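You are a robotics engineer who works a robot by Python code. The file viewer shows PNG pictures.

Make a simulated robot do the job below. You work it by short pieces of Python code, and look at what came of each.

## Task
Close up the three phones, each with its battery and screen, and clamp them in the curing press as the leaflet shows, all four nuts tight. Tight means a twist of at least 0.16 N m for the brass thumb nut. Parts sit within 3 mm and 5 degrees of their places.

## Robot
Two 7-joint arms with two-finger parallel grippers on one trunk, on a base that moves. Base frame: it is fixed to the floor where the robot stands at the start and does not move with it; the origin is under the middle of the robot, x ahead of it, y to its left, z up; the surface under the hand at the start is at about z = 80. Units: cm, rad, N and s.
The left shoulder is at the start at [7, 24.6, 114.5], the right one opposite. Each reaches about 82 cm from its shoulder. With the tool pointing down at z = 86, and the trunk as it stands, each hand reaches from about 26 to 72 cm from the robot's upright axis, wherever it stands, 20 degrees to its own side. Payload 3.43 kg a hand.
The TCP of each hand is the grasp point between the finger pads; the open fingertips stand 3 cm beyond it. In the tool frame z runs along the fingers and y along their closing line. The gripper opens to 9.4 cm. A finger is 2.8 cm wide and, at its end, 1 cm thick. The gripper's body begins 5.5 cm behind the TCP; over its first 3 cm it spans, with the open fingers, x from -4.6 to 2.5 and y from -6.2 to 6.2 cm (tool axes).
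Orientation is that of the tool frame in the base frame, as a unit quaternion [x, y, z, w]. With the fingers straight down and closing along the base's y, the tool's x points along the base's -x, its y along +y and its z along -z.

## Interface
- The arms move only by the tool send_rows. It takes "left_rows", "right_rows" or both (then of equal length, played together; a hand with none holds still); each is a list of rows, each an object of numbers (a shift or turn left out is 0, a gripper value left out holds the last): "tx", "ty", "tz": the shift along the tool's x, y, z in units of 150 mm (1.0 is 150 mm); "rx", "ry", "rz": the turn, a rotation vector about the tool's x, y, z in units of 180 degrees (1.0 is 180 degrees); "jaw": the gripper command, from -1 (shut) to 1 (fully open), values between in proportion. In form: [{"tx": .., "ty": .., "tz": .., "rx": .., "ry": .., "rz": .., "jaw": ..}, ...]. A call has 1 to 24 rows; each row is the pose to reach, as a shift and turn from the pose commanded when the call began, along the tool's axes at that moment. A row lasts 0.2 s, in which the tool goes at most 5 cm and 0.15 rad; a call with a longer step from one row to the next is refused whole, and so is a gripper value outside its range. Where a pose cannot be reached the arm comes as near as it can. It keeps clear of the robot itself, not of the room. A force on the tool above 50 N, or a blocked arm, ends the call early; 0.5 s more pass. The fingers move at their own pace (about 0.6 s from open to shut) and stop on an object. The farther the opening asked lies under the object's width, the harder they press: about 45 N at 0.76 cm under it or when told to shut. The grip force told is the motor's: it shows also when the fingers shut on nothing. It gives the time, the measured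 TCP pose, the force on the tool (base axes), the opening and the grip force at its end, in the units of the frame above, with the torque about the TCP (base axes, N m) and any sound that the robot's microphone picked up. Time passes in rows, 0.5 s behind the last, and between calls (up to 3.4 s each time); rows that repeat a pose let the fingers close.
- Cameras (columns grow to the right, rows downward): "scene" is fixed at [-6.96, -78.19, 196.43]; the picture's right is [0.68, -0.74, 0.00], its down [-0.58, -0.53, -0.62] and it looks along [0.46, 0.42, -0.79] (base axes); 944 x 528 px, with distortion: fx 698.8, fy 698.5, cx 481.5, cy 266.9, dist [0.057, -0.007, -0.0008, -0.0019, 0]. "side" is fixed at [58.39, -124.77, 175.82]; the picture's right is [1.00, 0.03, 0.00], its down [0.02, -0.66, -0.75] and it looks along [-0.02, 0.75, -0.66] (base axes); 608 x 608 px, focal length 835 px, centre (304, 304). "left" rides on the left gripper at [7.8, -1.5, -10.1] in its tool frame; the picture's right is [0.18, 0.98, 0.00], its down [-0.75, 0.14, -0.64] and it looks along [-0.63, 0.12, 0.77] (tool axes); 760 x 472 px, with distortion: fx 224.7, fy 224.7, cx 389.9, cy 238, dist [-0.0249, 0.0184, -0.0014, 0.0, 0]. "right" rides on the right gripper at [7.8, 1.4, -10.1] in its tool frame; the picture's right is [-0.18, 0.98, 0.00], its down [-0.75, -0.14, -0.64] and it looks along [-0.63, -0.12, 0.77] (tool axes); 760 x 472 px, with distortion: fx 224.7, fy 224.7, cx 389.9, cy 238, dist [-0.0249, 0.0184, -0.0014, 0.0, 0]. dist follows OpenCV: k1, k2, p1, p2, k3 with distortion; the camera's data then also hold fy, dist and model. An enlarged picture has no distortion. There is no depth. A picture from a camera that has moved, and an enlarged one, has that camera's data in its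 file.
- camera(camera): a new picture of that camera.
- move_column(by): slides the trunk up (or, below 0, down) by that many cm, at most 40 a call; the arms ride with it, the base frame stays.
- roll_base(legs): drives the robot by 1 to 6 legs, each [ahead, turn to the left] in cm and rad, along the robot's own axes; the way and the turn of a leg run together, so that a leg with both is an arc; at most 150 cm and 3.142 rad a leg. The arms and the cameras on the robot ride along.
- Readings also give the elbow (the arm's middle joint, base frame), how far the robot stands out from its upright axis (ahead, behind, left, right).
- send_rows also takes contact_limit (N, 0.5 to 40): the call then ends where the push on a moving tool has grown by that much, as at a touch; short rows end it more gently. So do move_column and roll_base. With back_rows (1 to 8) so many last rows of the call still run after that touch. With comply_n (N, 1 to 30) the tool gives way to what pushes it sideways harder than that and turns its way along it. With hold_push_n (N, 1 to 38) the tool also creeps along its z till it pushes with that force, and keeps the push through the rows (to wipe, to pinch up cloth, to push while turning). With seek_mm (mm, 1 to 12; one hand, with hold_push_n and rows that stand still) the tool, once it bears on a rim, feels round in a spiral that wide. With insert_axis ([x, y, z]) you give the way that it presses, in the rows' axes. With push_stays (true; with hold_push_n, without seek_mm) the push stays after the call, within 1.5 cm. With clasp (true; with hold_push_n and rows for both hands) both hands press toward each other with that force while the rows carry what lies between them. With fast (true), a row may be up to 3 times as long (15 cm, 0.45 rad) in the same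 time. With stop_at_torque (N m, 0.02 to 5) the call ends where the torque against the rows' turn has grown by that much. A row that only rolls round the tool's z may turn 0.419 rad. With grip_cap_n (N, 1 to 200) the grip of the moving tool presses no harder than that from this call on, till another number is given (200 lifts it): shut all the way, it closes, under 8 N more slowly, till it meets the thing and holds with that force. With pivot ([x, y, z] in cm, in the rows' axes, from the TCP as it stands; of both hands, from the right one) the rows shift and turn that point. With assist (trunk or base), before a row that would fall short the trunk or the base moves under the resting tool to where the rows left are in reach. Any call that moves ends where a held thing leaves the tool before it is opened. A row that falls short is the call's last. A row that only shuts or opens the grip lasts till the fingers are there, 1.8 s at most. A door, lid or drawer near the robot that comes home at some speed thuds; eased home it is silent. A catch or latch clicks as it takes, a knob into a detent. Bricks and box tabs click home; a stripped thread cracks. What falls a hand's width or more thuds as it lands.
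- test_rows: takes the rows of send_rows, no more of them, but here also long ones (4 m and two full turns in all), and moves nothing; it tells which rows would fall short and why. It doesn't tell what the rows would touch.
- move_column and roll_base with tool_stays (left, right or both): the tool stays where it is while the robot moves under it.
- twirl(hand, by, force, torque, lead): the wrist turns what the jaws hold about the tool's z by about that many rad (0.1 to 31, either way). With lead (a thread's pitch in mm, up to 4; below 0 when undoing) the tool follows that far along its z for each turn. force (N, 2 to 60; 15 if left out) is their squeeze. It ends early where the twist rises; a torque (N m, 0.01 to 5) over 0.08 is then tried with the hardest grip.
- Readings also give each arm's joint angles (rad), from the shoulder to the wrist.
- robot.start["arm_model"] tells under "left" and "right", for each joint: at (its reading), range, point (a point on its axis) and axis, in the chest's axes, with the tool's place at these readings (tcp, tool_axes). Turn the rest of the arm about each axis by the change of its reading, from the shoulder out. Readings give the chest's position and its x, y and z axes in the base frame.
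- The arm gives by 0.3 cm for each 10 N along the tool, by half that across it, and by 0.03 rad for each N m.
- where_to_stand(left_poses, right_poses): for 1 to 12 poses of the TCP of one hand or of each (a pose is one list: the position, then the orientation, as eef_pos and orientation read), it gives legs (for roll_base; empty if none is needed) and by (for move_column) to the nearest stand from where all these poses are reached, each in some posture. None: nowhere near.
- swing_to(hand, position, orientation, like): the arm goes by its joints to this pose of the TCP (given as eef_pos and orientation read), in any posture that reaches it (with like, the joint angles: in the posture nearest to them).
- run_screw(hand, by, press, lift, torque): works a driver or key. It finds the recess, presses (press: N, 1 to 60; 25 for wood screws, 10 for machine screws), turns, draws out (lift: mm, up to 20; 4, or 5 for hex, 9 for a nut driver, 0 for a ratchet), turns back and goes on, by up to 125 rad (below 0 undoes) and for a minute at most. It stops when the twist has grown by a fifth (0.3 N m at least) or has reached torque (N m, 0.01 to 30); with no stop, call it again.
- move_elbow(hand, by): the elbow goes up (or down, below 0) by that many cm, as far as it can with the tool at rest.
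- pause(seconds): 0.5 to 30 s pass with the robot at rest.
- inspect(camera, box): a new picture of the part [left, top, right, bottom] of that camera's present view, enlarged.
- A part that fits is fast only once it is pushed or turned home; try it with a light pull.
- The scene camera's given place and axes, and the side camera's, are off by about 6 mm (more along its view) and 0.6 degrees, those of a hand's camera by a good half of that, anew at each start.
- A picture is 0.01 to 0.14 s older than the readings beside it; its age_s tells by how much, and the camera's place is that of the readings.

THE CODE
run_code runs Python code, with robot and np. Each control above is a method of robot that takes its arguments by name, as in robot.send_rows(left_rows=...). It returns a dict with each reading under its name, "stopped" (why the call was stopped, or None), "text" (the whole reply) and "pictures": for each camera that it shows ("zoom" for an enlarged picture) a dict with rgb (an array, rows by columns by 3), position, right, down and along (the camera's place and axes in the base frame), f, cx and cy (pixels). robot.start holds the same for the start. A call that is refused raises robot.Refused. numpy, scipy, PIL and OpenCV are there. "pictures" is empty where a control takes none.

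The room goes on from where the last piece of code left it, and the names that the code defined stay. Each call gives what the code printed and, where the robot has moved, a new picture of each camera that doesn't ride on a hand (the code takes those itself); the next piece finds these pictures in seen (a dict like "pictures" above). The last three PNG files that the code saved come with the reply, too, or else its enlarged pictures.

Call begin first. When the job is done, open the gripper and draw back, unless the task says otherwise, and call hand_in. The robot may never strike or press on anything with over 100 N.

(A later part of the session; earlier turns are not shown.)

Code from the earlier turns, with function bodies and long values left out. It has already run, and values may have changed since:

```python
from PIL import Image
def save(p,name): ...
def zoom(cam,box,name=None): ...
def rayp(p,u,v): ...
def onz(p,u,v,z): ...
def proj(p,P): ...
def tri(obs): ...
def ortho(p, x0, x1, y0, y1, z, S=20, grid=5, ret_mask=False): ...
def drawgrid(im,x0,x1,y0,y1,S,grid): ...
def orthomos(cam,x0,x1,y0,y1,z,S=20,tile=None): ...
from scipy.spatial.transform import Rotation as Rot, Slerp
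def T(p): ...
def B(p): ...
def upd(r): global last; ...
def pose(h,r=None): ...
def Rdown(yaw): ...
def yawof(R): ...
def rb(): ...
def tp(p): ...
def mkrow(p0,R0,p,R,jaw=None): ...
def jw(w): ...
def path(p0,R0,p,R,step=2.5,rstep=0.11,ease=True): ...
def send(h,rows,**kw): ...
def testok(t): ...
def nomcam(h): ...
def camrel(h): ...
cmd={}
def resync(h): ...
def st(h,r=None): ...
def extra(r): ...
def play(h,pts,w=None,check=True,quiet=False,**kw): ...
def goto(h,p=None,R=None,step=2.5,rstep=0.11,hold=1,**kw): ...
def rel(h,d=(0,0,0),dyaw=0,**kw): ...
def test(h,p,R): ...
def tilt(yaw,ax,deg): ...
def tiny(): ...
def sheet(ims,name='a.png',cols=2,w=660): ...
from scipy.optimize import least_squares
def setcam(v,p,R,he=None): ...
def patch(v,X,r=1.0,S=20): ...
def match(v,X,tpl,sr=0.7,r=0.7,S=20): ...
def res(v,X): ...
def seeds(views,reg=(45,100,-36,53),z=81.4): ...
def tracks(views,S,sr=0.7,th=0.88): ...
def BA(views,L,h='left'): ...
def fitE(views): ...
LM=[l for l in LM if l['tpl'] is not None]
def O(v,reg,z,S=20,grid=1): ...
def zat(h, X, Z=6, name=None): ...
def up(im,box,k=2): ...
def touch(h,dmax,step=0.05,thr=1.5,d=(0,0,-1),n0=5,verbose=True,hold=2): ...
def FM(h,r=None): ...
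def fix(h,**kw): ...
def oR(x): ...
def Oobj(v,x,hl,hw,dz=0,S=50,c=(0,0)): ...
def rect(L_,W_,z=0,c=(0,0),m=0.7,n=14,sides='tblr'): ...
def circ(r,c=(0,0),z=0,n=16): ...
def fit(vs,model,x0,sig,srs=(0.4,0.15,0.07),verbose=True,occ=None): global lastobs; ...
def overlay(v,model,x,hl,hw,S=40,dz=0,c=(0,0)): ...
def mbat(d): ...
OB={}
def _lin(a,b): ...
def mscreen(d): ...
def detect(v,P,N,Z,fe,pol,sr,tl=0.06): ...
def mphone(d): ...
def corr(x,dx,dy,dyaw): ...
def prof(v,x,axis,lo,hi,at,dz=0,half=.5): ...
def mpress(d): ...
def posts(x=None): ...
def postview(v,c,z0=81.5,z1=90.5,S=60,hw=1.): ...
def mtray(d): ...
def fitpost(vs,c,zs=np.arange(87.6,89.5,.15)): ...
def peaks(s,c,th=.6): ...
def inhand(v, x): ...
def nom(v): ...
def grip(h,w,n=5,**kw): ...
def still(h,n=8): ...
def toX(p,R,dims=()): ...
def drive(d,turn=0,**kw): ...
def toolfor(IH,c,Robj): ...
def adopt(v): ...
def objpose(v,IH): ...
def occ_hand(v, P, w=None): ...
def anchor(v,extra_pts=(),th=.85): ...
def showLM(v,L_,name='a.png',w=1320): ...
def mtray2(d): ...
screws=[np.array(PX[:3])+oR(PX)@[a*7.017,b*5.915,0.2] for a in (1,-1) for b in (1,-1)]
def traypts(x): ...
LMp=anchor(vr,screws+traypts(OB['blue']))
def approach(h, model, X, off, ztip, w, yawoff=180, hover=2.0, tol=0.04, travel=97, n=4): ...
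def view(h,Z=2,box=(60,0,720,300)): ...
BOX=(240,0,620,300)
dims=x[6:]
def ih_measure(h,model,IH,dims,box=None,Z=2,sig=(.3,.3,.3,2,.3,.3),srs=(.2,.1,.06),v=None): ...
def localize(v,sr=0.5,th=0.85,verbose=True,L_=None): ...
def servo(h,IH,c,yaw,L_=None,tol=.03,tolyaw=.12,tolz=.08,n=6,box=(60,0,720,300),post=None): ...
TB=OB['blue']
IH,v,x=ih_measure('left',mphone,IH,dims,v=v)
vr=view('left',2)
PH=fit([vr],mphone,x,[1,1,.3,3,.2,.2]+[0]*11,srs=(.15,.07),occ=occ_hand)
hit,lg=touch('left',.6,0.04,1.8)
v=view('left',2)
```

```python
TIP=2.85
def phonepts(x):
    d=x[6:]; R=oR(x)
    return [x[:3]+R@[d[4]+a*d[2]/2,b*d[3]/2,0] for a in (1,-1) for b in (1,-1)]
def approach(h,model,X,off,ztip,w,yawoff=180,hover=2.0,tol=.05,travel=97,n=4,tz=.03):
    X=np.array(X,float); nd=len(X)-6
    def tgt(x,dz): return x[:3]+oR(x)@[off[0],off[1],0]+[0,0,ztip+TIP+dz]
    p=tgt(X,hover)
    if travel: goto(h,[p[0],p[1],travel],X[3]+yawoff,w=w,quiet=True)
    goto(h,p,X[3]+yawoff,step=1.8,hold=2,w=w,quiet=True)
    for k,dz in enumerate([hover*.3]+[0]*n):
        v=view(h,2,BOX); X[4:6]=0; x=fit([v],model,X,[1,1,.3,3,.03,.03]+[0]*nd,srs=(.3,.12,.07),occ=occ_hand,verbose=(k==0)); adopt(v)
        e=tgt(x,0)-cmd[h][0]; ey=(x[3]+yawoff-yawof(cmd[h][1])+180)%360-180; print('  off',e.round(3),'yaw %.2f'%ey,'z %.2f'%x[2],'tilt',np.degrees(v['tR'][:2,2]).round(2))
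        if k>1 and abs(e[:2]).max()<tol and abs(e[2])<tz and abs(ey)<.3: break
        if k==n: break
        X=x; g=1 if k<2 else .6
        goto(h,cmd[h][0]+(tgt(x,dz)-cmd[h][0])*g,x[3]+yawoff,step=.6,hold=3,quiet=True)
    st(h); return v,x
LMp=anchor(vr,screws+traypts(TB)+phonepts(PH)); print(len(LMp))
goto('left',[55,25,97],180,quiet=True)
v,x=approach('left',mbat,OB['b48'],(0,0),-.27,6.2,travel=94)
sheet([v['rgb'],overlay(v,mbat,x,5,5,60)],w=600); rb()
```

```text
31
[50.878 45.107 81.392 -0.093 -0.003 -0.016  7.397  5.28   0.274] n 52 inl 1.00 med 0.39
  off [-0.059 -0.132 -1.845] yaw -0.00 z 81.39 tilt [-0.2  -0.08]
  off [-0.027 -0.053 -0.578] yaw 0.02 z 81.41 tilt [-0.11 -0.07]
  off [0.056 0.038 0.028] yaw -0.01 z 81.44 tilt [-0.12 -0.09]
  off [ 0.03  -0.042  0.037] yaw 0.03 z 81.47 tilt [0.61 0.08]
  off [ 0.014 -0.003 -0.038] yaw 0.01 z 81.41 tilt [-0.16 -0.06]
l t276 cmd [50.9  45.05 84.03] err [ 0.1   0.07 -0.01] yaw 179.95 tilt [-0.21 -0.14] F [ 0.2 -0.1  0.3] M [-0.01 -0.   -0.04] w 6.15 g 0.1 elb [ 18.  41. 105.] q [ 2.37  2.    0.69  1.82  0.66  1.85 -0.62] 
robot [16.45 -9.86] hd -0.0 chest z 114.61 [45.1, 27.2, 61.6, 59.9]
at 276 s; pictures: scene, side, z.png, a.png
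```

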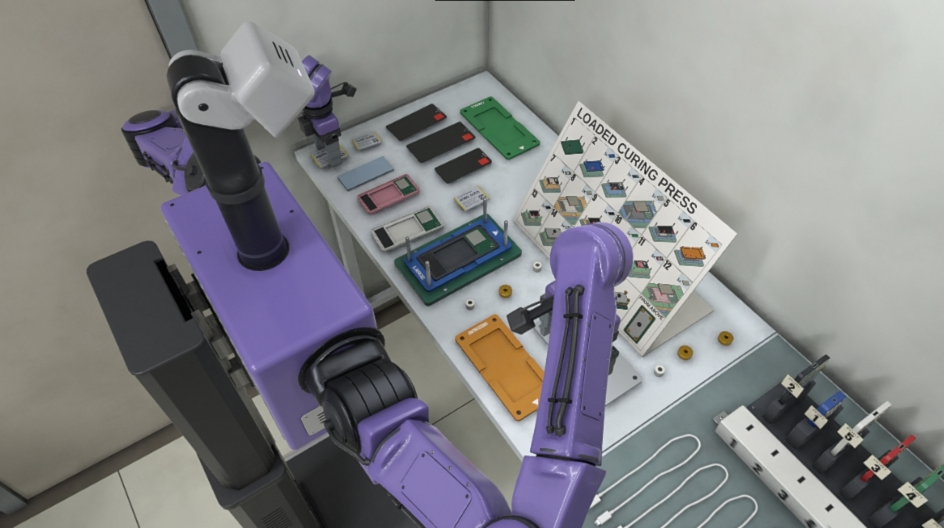

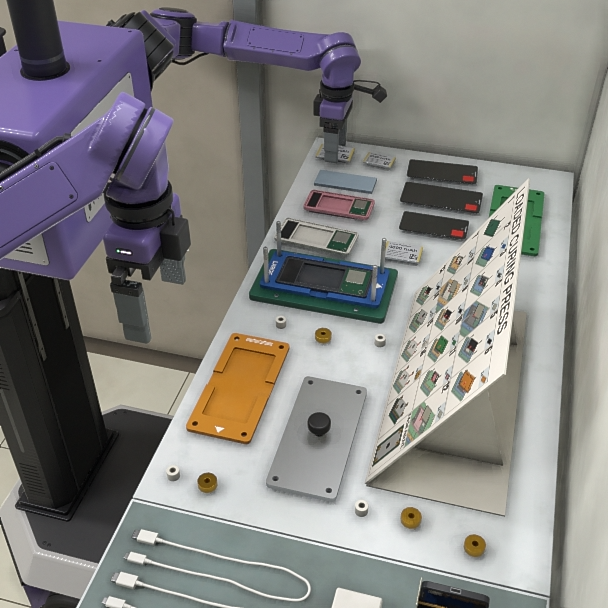

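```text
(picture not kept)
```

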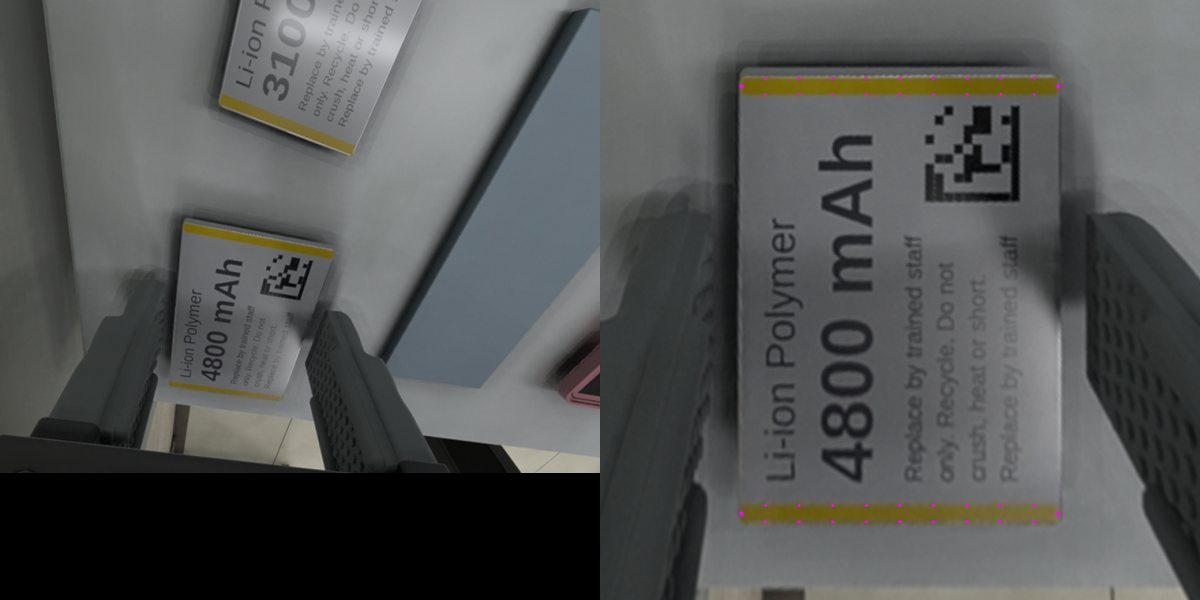

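```python
IH=inhand(v,x); dims=x[6:]; print(IH[0])
grip('left',0,n=8,grip_cap_n=12)
rel('left',(0,0,1.2),step=.4,quiet=True)
IH,v,x=ih_measure('left',mbat,IH,dims,sig=(.3,.3,.3,2,.15,.15)); st('left'); save(v,'a.png')
```

```text
[ 0.02093502 -0.00024365  2.61799428]
l t278 cmd [50.9  45.05 84.03] err [ 0.12  0.09 -0.03] yaw 179.95 tilt [-0.33 -0.15] F [-1.1 -0.8  0.3] M [0.01 0.04 0.01] w 5.35 g 12.5 elb [ 18.  41. 105.] q [ 2.37  2.    0.69  1.82  0.66  1.85 -0.62] 
  inhand [0.009 0.002 2.598] change deg [-0.    0.09 -0.04] n 52
l t280 cmd [50.9  45.05 85.23] err [0.03 0.08 0.01] yaw 179.95 tilt [-0.33 -0.15] F [-1.2  0.  -1.5] M [ 0.01 -0.01 -0.01] w 5.35 g 12.4 elb [ 18.  42. 106.] q [ 2.35  2.    0.73  1.83  0.66  1.88 -0.63]
at 280 s; pictures: scene, side, z.png, a.png
```

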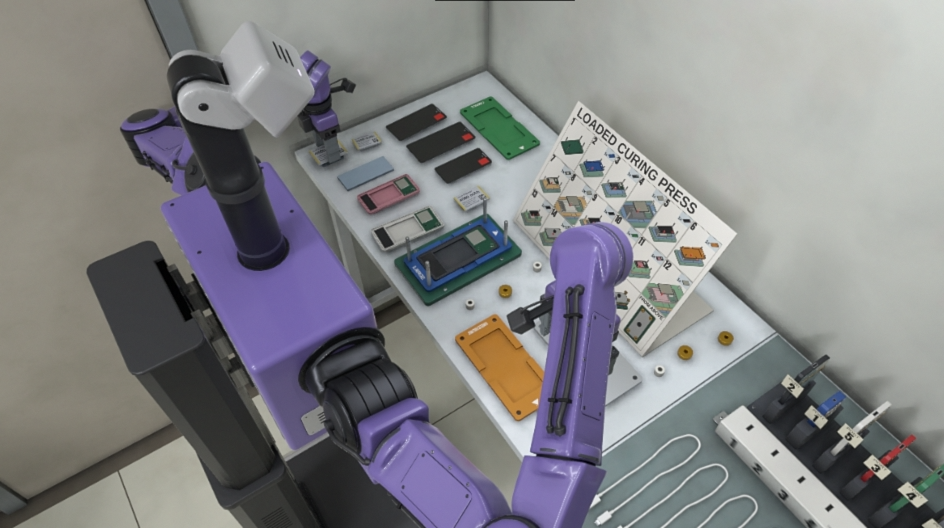

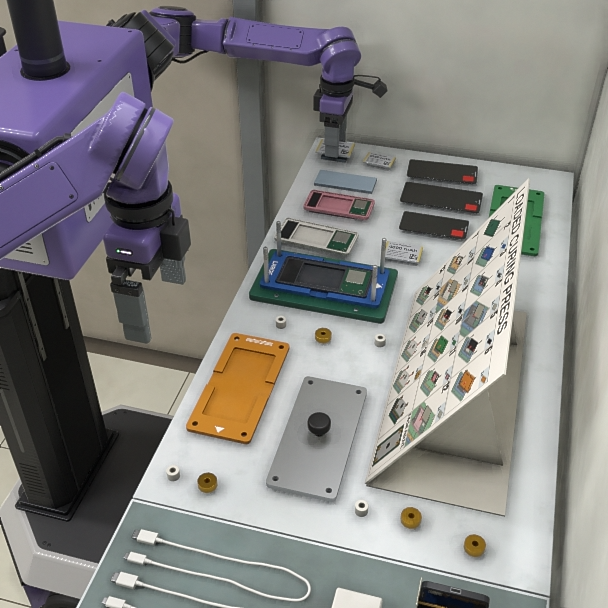

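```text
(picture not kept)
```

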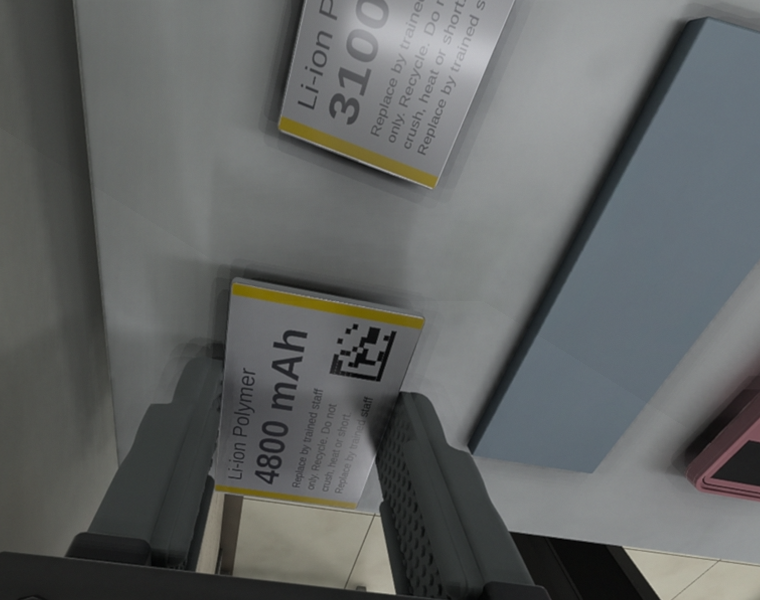

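```python
def carry(h,IH,c,yaw,via=None,zt=94,hover=.8):
    p=cmd[h][0]; goto(h,[p[0],p[1],max(p[2],zt+IH[0][2])],step=2,quiet=True)
    if via is not None: goto(h,*toolfor(IH,[via[0],via[1],zt],yaw),quiet=True)
    goto(h,*toolfor(IH,[c[0],c[1],zt],yaw),quiet=True)
    goto(h,*toolfor(IH,[c[0],c[1],c[2]+hover],yaw),step=1.5,hold=2)
bay=PH[:3]+oR(PH)@[-.8,0,0]
c=bay+[0,0,.58]
carry('left',IH,c,PH[3],via=(57,25))
IH,v,x=ih_measure('left',mbat,IH,dims,sig=(.3,.3,.3,2,.15,.15))
v=servo('left',IH,c,PH[3],LMp,tol=.035)
hit,lg=touch('left',.45,0.05,1.2); print(hit)
v=view('left',2); localize(v,L_=LMp); IH,v,x=ih_measure('left',mbat,IH,dims,v=v); print((x[:3]-bay).round(3),(x[3:6]-PH[3:6]).round(2),'tips over deck',v['tp'][2]-TIP-PH[2]); save(v,'a.png')
```

```text
l t290 cmd [58.76  2.18 86.64] err [ 0.06  0.01 -0.19] yaw 179.83 tilt [-0.68 -0.08] F [ 0.5 -0.9  0.5] M [-0.01 -0.04 -0.01] w 5.35 g 12.4 elb [ 47.  30. 120.] q [1.86 0.66 1.   2.   1.26 1.33 0.88] 
  inhand [0.015 0.001 2.594] change deg [ 0.02 -0.05  0.03] n 52
  err [0.082 0.014 0.566] yaw 0.02 tilt [0.15 0.25] lm 21 0.07
  err [-0.036 -0.01  -0.004] yaw -0.01 tilt [0.14 0.27] lm 21 0.06
  err [-0.023 -0.011 -0.029] yaw -0.01 tilt [ 0.27 -0.41] lm 21 0.05
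  err [-0.005 -0.02  -0.028] yaw -0.02 tilt [-0.14 -0.14] lm 21 0.03
F0 [-0.01 -0.01 -0.62] [ 0.007 -0.029  0.   ]
[[85.76  0.2  -0.2   0.09  0.01  0.05 -0.04]
 [85.71 -0.02  0.25 -0.09  0.    0.   -0.02]
 [85.66  0.34  0.22 -0.21 -0.01  0.02  0.03]
 [85.61 -0.14 -0.28  0.55 -0.01  0.03 -0.01]
 [85.56 -0.16 -0.03  2.51  0.09  0.05 -0.02]]
True
loc n 21 med px 0.08 dp [ 0.05  -0.007  0.114] drot [ 0.07 -0.04  0.01]
  inhand [0.015 0.003 2.589] change deg [ 0.1  -0.09 -0.02] n 52
[ 0.045 -0.023  0.421] [0.02 0.15 0.  ] tips over deck 0.15870055800438365
at 298 s; pictures: scene, side, z.png, a.png
```

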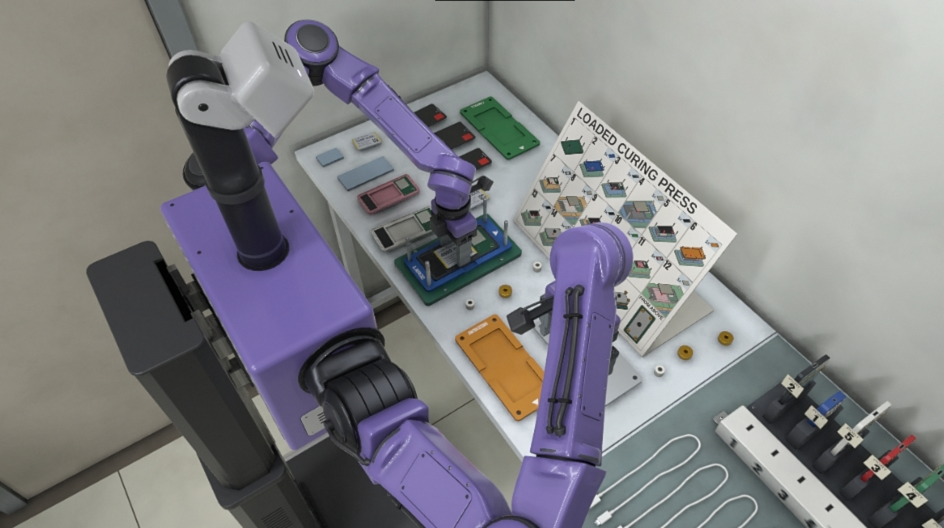

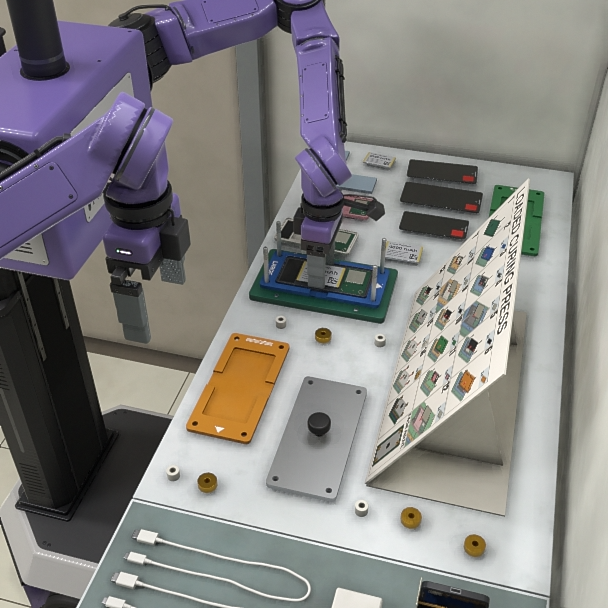

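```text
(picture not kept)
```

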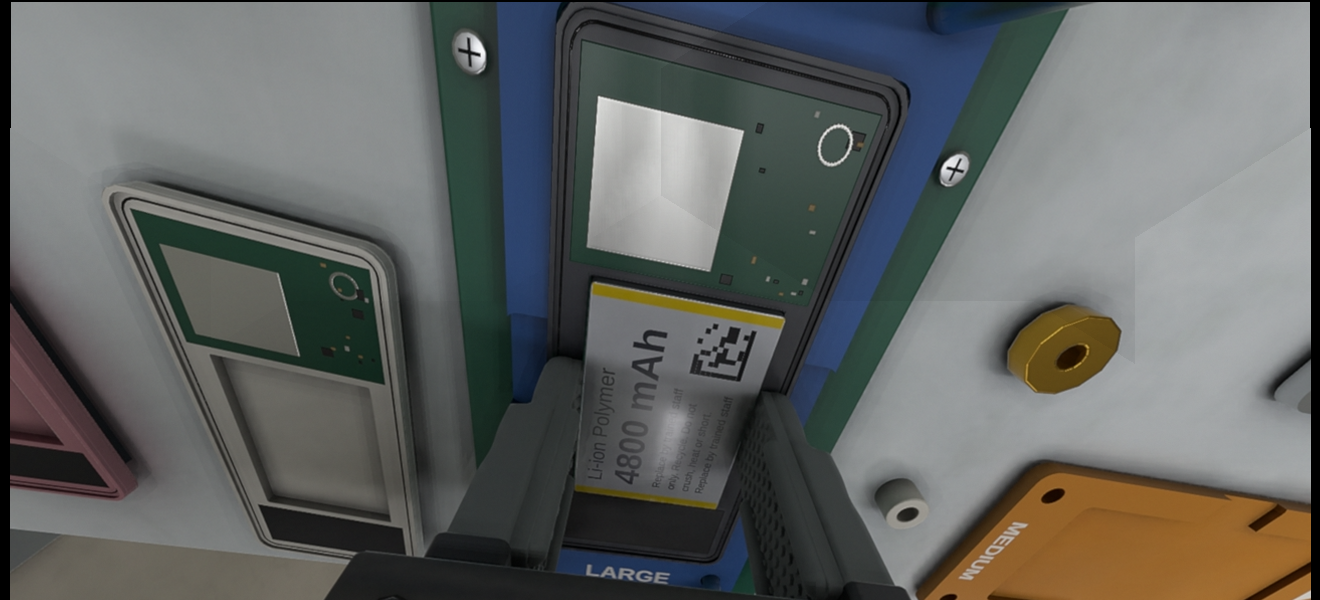

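```python
rel('left',(-.02,0,.06),quiet=True,hold=3)
v=view('left',2); localize(v,L_=LMp); print((objpose(v,IH)[:3]-bay).round(3))
grip('left',5.85); rel('left',(0,0,1.0),step=.4,hold=3,quiet=True); rel('left',(.8,0,0),hold=3,quiet=True,w=8)
vr=view('left',2); localize(vr,L_=LMp); adopt(vr)
xb=fit([vr],mbat,np.r_[bay+[0,0,-.04],PH[3],0,0,dims],[.3,.3,.3,2,2,2,0,0,0],srs=(.25,.12,.07),occ=occ_hand); print((xb[:3]-bay).round(3))
PH2=fit([vr],lambda d:mphone(d)[:2],PH,[1,1,.3,3,.2,.2]+[0]*11,srs=(.15,.07),occ=occ_hand)
s=zoom('side',[268,232,369,333]); sheet([vr['rgb'][:,380:1000],s['rgb']],w=620)
```

```text
loc n 20 med px 0.07 dp [0.013 0.031 0.07 ] drot [ 0.04 -0.04  0.04]
[-0.012  0.013  0.437]
l t300 cmd [58.72  2.17 85.62] err [-0.02  0.   -0.01] yaw 179.83 tilt [-0.33 -0.15] F [ 0.6 -0.3  0.6] M [-0.01  0.02  0.03] w 5.83 g 0.1 elb [ 47.  30. 119.] q [1.84 0.66 0.99 2.   1.24 1.31 0.9 ] 
loc n 26 med px 0.10 dp [-0.008  0.043  0.04 ] drot [ 0.04 -0.    0.05]
[58.744  2.194 82.697 -0.066 -0.117 -0.158  7.397  5.28   0.274] n 52 inl 0.94 med 0.25
[-0.     0.016  0.036]
[59.489  2.207 82.661 -0.142 -0.038 -0.06  15.671  7.02   4.267  6.622  5.397  7.66   5.549 -0.79   2.687  6.442 -6.202] n 72 inl 0.97 med 0.28
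at 303 s; pictures: scene, side, z.png, a.png
```

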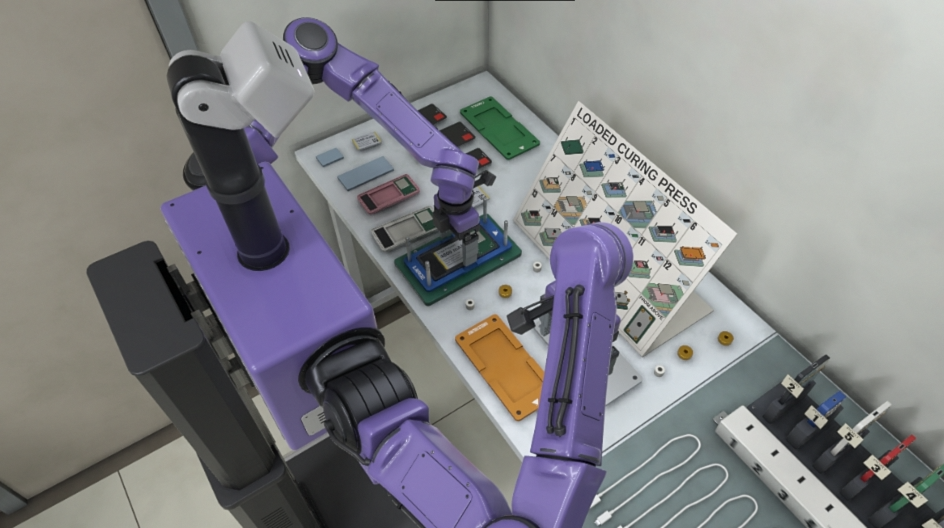

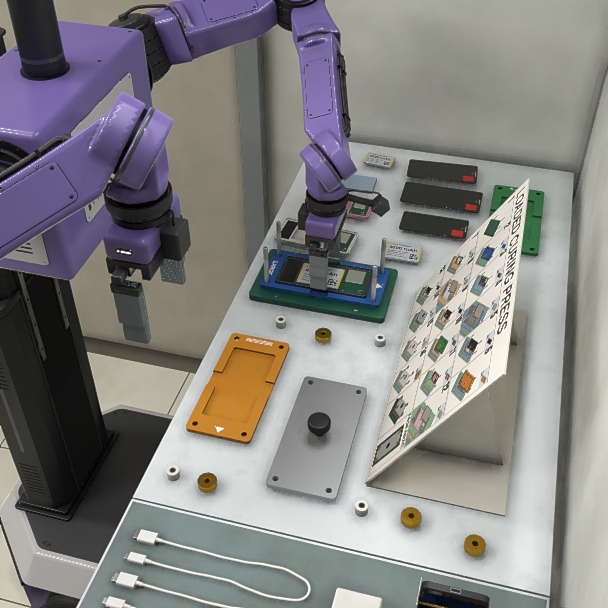

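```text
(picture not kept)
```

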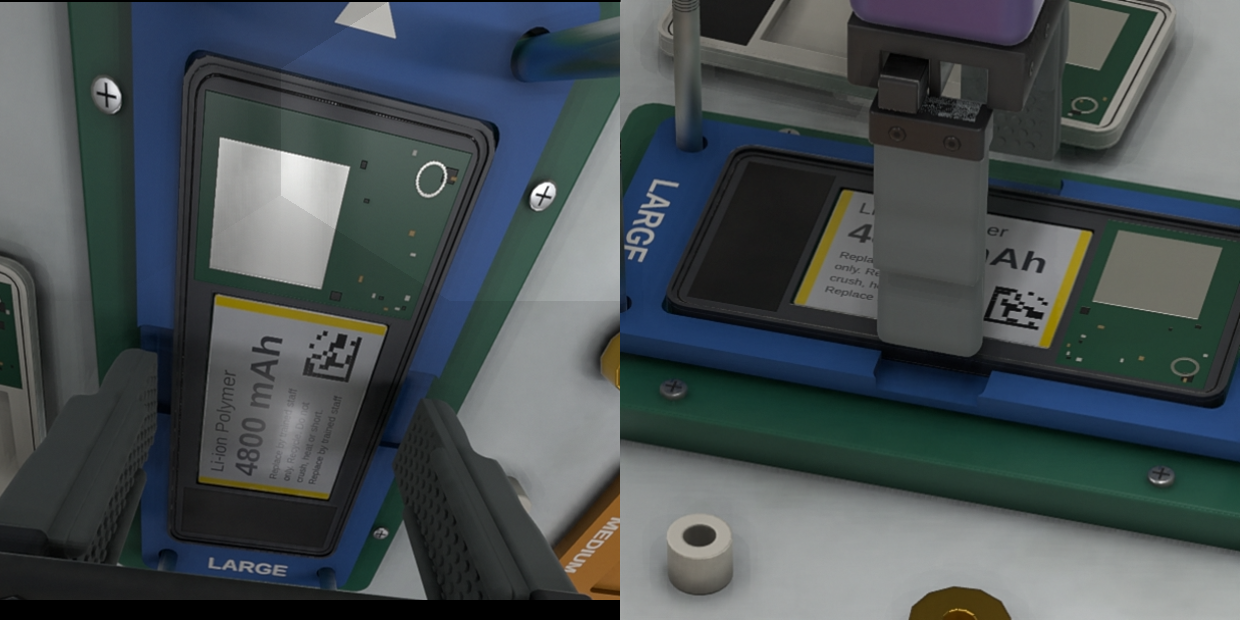

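```python
PH=PH2; LMp=anchor(vr,screws+traypts(TB)); print(len(LMp))
goto('left',[59.5,2.2,97],180,step=2,quiet=True); goto('left',[66,20,97],180,quiet=True)
v,x=approach('left',mscreen,OB['sL'],(0,0),-.21,8.0,travel=94,tol=.06)
IH=inhand(v,x); dims=x[6:]; print(IH[0])
sheet([v['rgb'],overlay(v,mscreen,x,9,6,40).transpose(1,0,2)],w=700)
```

```text
28
[75.371 34.381 81.275 -0.093 -0.    -0.025 15.816  7.205  1.745  1.355] n 64 inl 0.81 med 0.58
  off [-0.134 -0.079 -1.81 ] yaw 0.07 z 81.28 tilt [-0.32 -0.21]
  off [ 0.003 -0.067 -0.541] yaw -0.04 z 81.33 tilt [ 0.12 -0.07]
  off [-0.049  0.093 -0.061] yaw 0.04 z 81.27 tilt [ 0.16 -0.1 ]
  off [ 0.     0.061 -0.045] yaw -0.06 z 81.25 tilt [-0.23  0.17]
  off [-0.058 -0.029 -0.014] yaw 0.04 z 81.26 tilt [ 0.04 -0.08]
l t316 cmd [75.34 34.41 83.91] err [ 0.18  0.   -0.19] yaw 179.95 tilt [ 0.01 -0.11] F [0.7 0.1 0.2] M [-0.03  0.01 -0.01] w 8.03 g 0.1 elb [ 44.  35. 115.] q [ 1.7   0.84  0.91  1.04  1.58  1.35 -0.3 ] 
[-0.05925817  0.02528377  2.65440624]
at 316 s; pictures: scene, side, z.png, a.png
```

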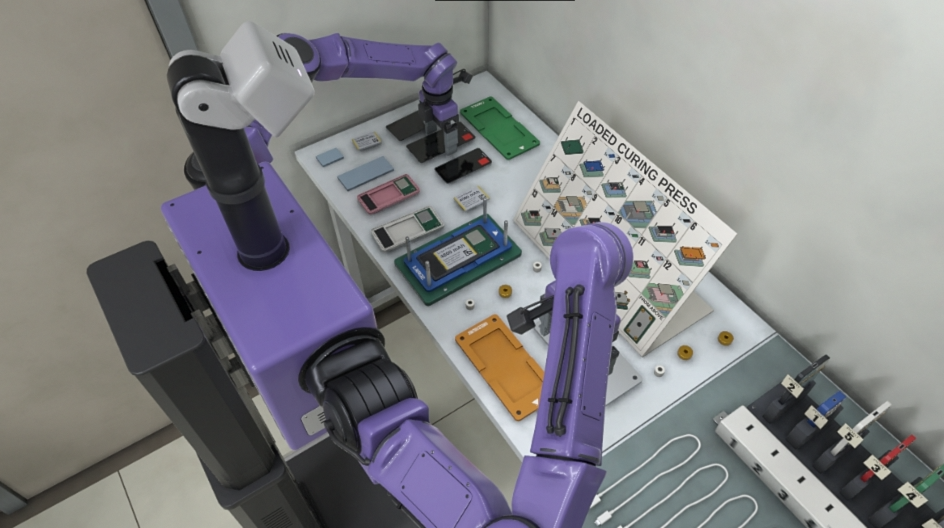

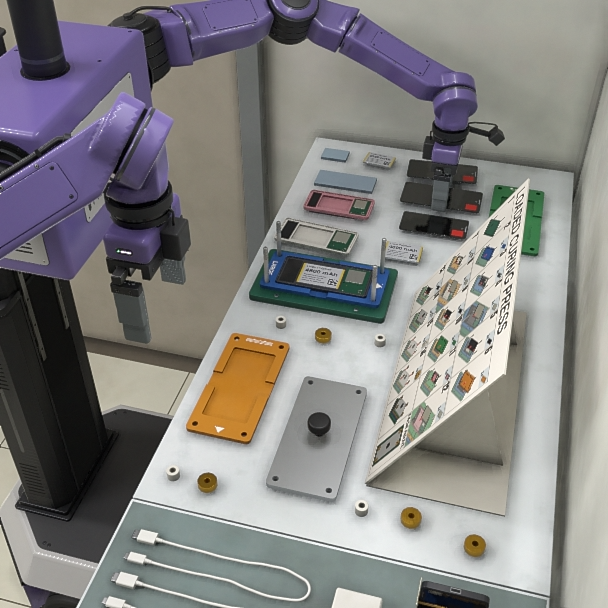

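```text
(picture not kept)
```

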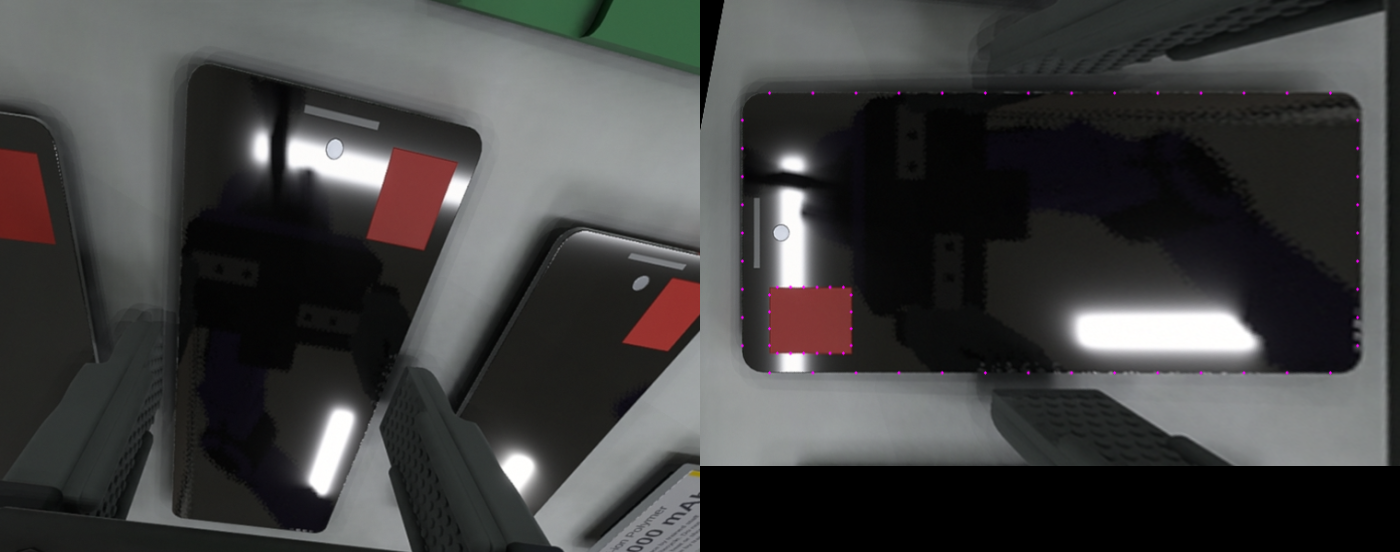

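```python
grip('left',0,n=8,grip_cap_n=12)
rel('left',(0,0,1.2),step=.3,quiet=True,hold=3)
IH,v,x=ih_measure('left',mscreen,IH,dims,Z=3,box=(262,0,515,290),sig=(.3,.3,.3,2,.1,.1)); st('left')
x2=fit([v],mscreen,x,[.3,.3,.3,2,.1,.1,.1,.1,.1,.1],srs=(.1,.06),occ=occ_hand)
print(peaks(*prof(v,x,0,-8.3,-7.6,0),2)); print(peaks(*prof(v,x,0,7.6,8.3,0),2)); print(peaks(*prof(v,x,1,3.3,3.9,4),2));print(peaks(*prof(v,x,1,-3.9,-3.3,3),2))
Image.fromarray(overlay(v,mscreen,x,8.6,4.6,80).transpose(1,0,2)).save('a.png')
```

```text
l t319 cmd [75.34 34.41 83.91] err [ 0.16  0.02 -0.2 ] yaw 179.95 tilt [ 0.03 -0.23] F [ 0.6 -0.6  0.3] M [0.02 0.03 0.  ] w 7.17 g 11.2 elb [ 44.  35. 115.] q [ 1.7   0.84  0.91  1.03  1.58  1.35 -0.3 ] 
  inhand [-0.034  0.012  2.621] change deg [ 0.02 -0.04  0.03] n 49
l t321 cmd [75.34 34.41 85.11] err [ 0.09  0.09 -0.25] yaw 179.95 tilt [ 0.03 -0.23] F [-0.2  0.6 -1. ] M [ 0.   -0.02 -0.02] w 7.17 g 11.9 elb [ 44.  35. 116.] q [ 1.74  0.86  0.9   1.06  1.57  1.37 -0.3 ] 
[75.314 34.396 82.537 -0.051 -0.059 -0.257 15.816  7.17   1.747  1.333] n 49 inl 1.00 med 0.31
-7.98:-19
7.91:11 7.94:-10 7.98:7 8.03:10 8.10:3
3.51:3 3.60:9 3.84:4
-3.75:-2 -3.64:3 -3.59:-36
at 321 s; pictures: scene, side, z.png, a.png
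```

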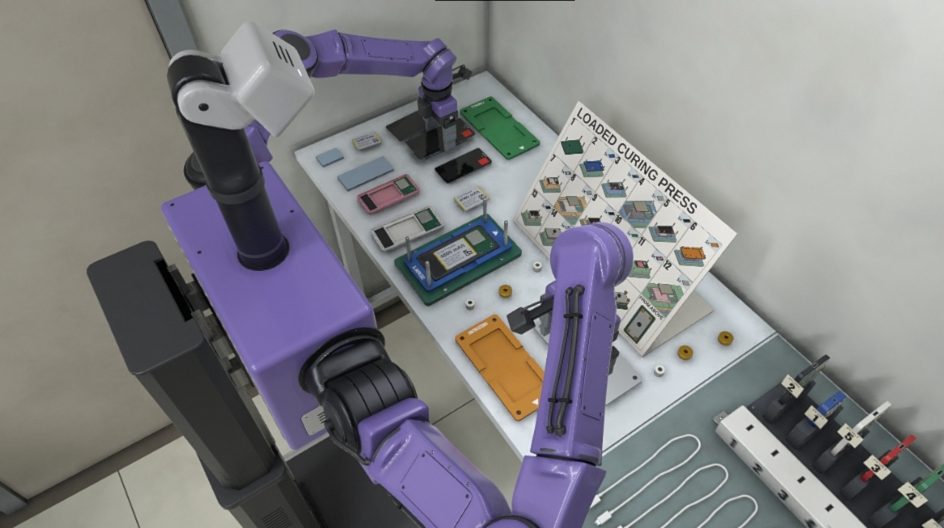

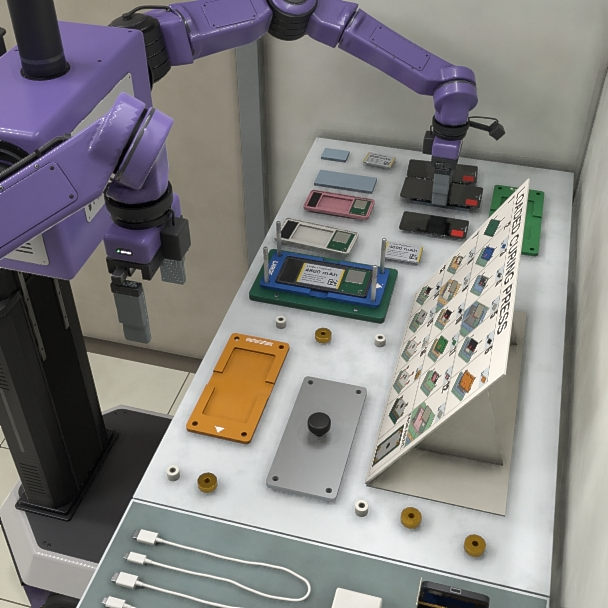

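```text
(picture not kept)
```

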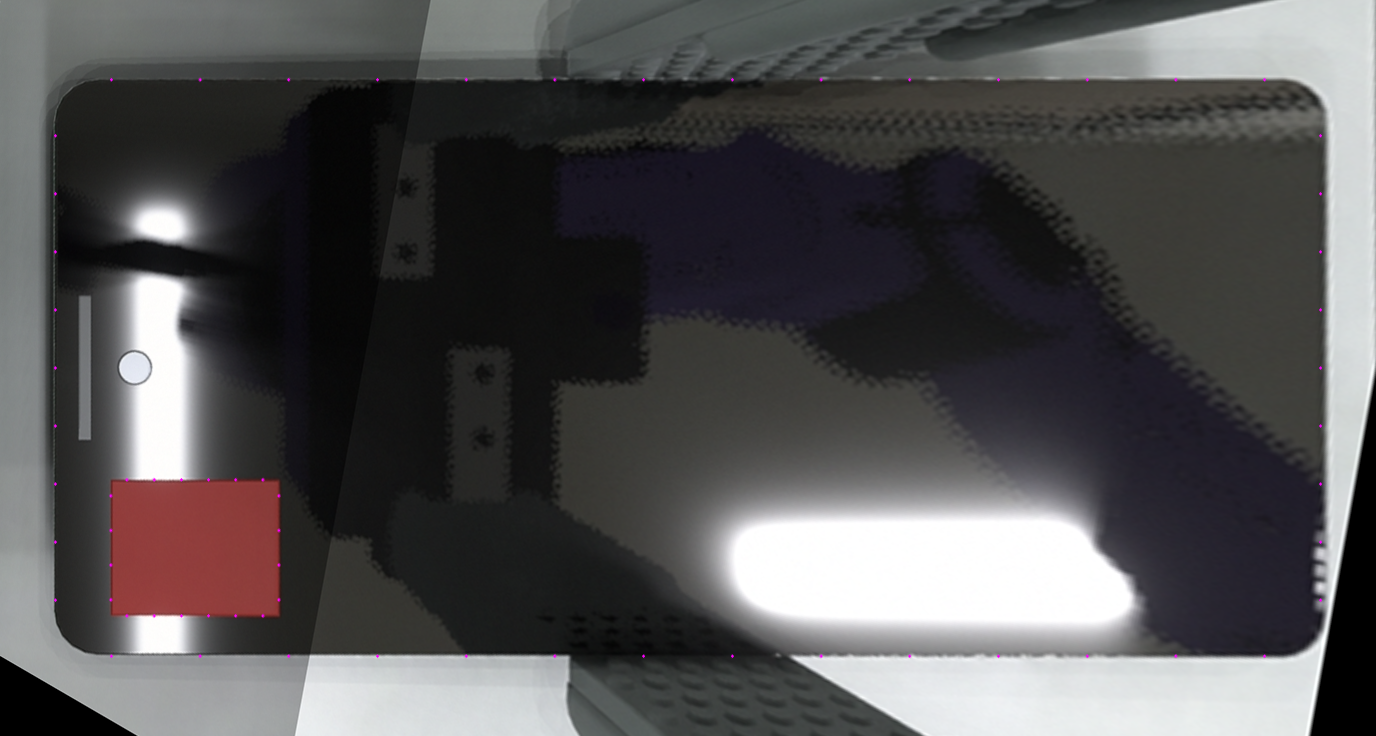

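```python
IH=(np.array([IH[0][0],IH[0][1],2.59]),IH[1])
c=PH[:3]+[0,0,.56]
carry('left',IH,c,PH[3],via=(66,18))
v=servo('left',IH,c,PH[3],LMp,tol=.03,tolyaw=.08)
def mtab(d): return mscreen(d)[1:]
x=fit([v],mtab,np.r_[objpose(v,IH),dims],[.2,.2,0,0,0,0,0,0,0,0],srs=(.15,.07)); print('tab check',(x[:3]-objpose(v,IH)[:3]).round(3))
hit,lg=touch('left',.35,0.04,1.0); print(hit)
v=view('left',2); localize(v,L_=LMp); x=objpose(v,IH); print((x[:6]-PH[:6]).round(3),'tips over deck',v['tp'][2]-TIP-PH[2]); save(v,'a.png')
```

```text
l t330 cmd [59.54  2.22 86.61] err [ 0.03 -0.03 -0.14] yaw 179.95 tilt [ 0.01 -0.11] F [-0.3  0.3 -0.6] M [0.01 0.   0.02] w 7.17 g 11.9 elb [ 47.  30. 120.] q [1.87 0.65 0.97 1.99 1.28 1.3  0.88] 
  err [0.037 0.013 0.564] yaw 0.10 tilt [ 0.07 -0.31] lm 25 0.08
  err [ 0.057 -0.001  0.019] yaw 0.08 tilt [0.35 0.08] lm 25 0.08
  err [ 0.072 -0.015 -0.007] yaw 0.06 tilt [-0.07  0.36] lm 25 0.05
  err [ 0.005  0.033 -0.031] yaw -0.43 tilt [-0.34 -0.04] lm 25 0.05
  err [-0.012 -0.032 -0.002] yaw 0.07 tilt [ 0.08 -0.33] lm 25 0.07
  err [0.033 0.016 0.003] yaw 0.04 tilt [-0.07  0.41] lm 24 0.05
  err [-0.075 -0.013 -0.025] yaw 0.07 tilt [ 0.06 -0.32] lm 25 0.05
[59.42   2.206 83.196 -0.075  0.062 -0.321 15.816  7.205  1.745  1.355] n 20 inl 1.00 med 0.72
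tab check [0.006 0.012 0.   ]
F0 [-0.06 -0.28 -0.18] [-0.012  0.007  0.03 ]
[[85.75 -0.09  0.71 -0.38  0.01  0.04 -0.03]
 [85.71  0.06  0.26  0.18 -0.01 -0.   -0.02]
 [85.67  0.14  0.43 -0.51  0.    0.03 -0.03]
 [85.63  0.04 -0.29 -0.09  0.02 -0.04 -0.01]
 [85.59 -0.02  0.15 -0.41  0.02  0.01 -0.02]
 [85.55  0.16  0.4   2.48  0.1   0.02 -0.07]]
True
loc n 24 med px 0.08 dp [ 0.046 -0.043  0.13 ] drot [0.04 0.   0.  ]
[-0.031 -0.051  0.424  0.046  0.216 -0.217] tips over deck 0.164490266853889
at 341 s; pictures: scene, side, z.png, a.png
```

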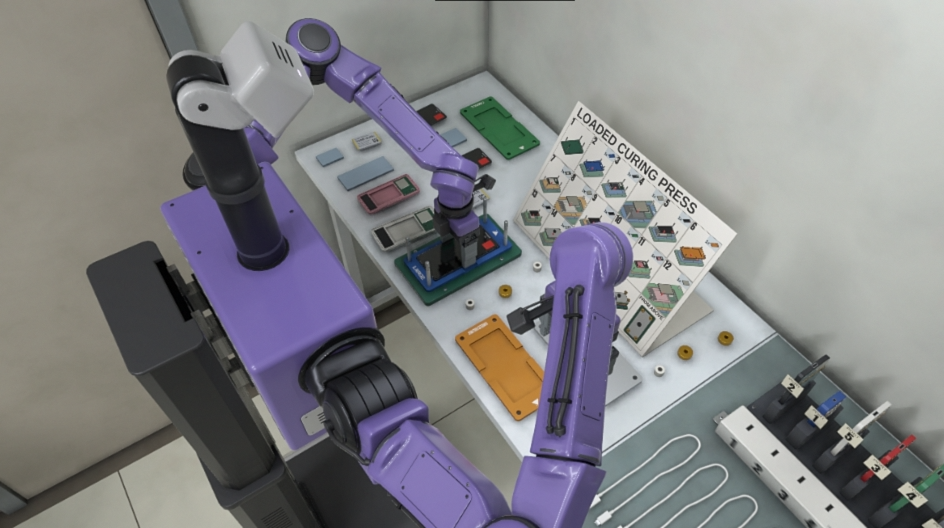

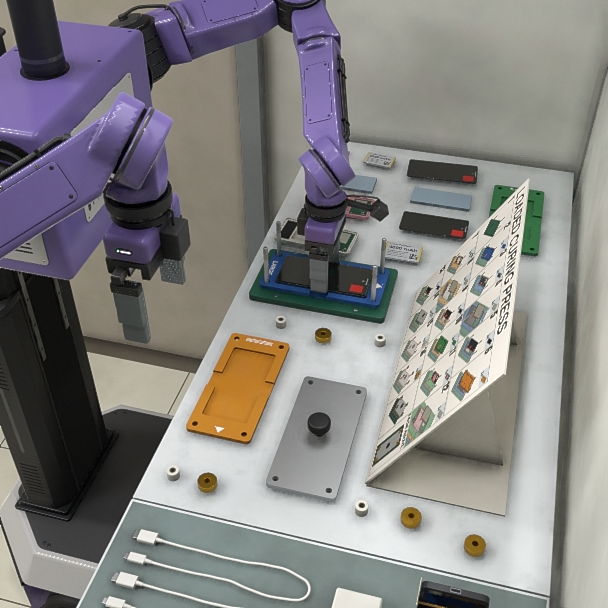

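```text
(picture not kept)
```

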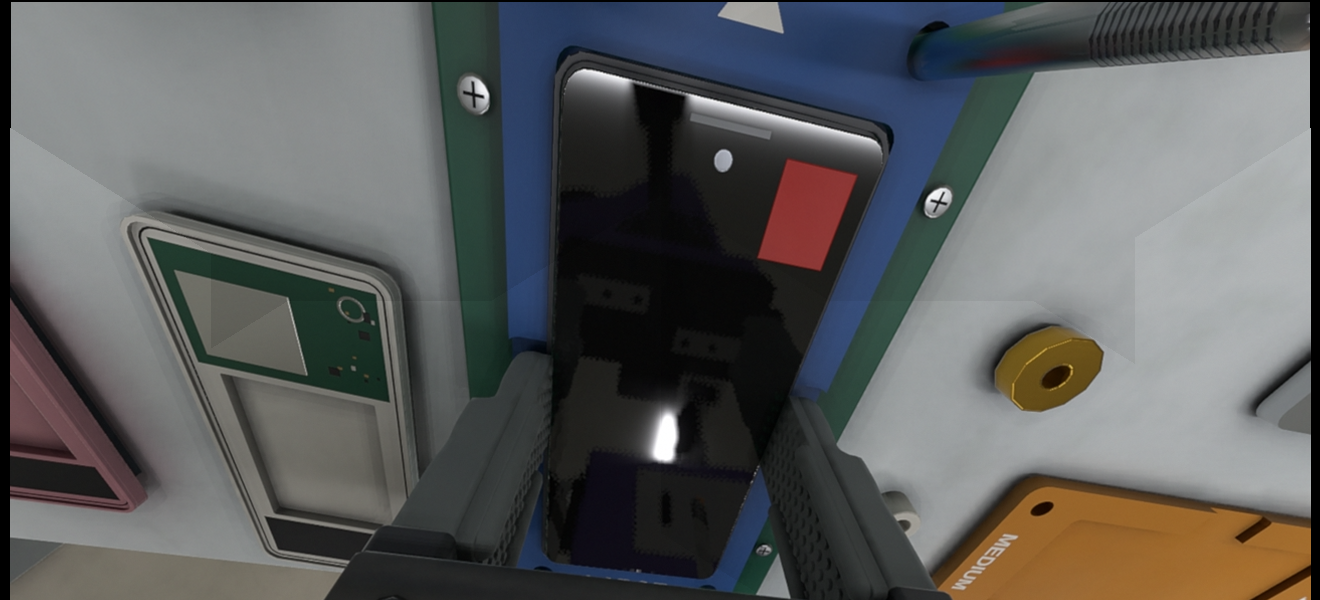

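```python
def trim(h,IH,c,yaw,L_,tol=.028,zlo=-.03,zhi=.05,tolyaw=.15,n=10,g=.55,reach=0):
    c=np.array(c,float); ok=False
    for i in range(n+1):
        v=view(h,2); assert localize(v,verbose=False,L_=L_) is not None
        x=objpose(v,IH); e=x[:3]-c; ey=(x[3]-yaw+180)%360-180; print('  err',e.round(3),'yaw %.2f'%ey,'tilt',x[4:6].round(2),'lm',v['nlm'],'Fz %.1f'%FM(h)[0][2])
        ok=abs(e[:2]).max()<tol and abs(ey)<tolyaw and zlo<e[2]<zhi
        if ok or i==n: break
        d=-e*np.where(abs(e)>.13,.9,g); d[abs(e)<.012]=0
        p0,R0=cmd[h]; rv=np.zeros(3)
        if abs(ey)>tolyaw: rv[2]=-np.radians(ey)*.6
        for k in (0,1):
            if abs(x[4+k])>.5: rv+=-oR(x)[:,k]*np.radians(x[4+k])*.6
        R=Rot.from_rotvec(rv).as_matrix()@R0
        goto(h,p0+R0@IH[0]+d-R@IH[0],R,step=.5,hold=3,quiet=True,check=False)
    return ok,v
rel('left',(0,0,.1),quiet=True,hold=3)
ok,v=trim('left',IH,PH[:3]+[0,0,.45],PH[3],LMp); print(ok)
if ok:
    grip('left',7.7); rel('left',(0,0,1.0),step=.4,hold=3,quiet=True); grip('left',9.4,quiet=True)
    vr=view('left',2); localize(vr,L_=LMp); adopt(vr)
    a=view('left',4,(285,0,475,118*2)); a['tp'],a['tR']=vr['tp'],vr['tR']; setcam(a,vr['tp'],vr['tR'])
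    s=zoom('side',[268,232,369,333]); sheet([a['rgb'],s['rgb']],w=700)
```

```text
err [-0.031 -0.05  -0.022] yaw 0.05 tilt [ 0.16 -0.29] lm 24 Fz 0.4
  err [ 0.021  0.012 -0.017] yaw 0.09 tilt [ 0.11 -0.27] lm 24 Fz 0.5
True
l t344 cmd [59.46  2.24 85.66] err [ 0.05 -0.    0.  ] yaw 179.95 tilt [ 0.01 -0.11] F [-0.3 -0.3  0.4] M [0.02 0.   0.03] w 7.64 g 0.0 elb [ 48.  30. 120.] q [1.86 0.65 0.97 1.98 1.27 1.29 0.89] 
loc n 25 med px 0.05 dp [ 0.046  0.022 -0.   ] drot [ 0.12  0.   -0.02]
at 348 s; pictures: scene, side, z.png, a.png
```

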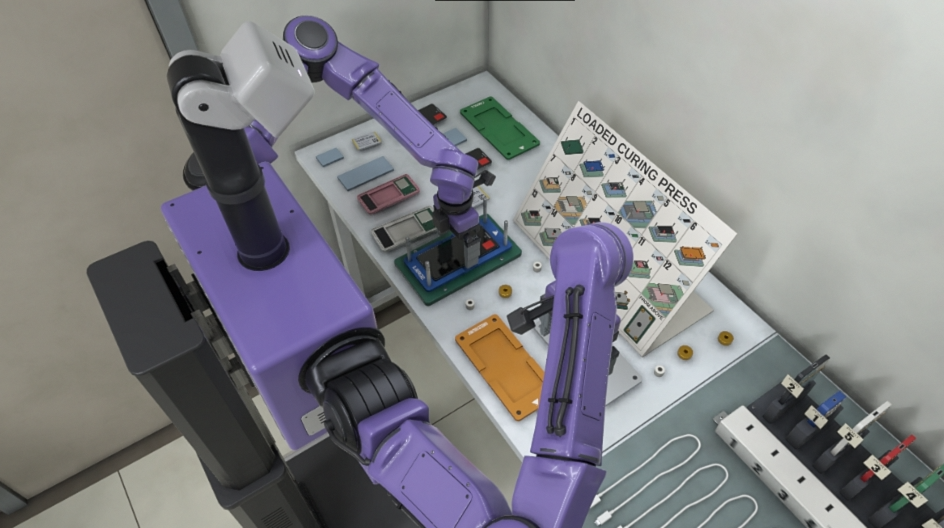

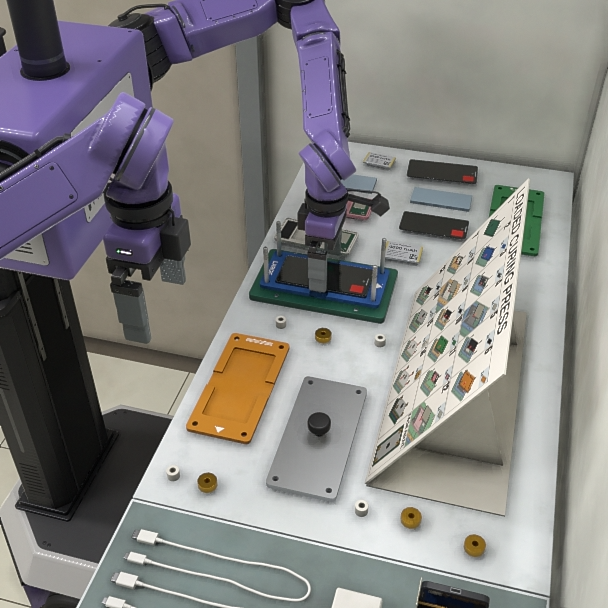

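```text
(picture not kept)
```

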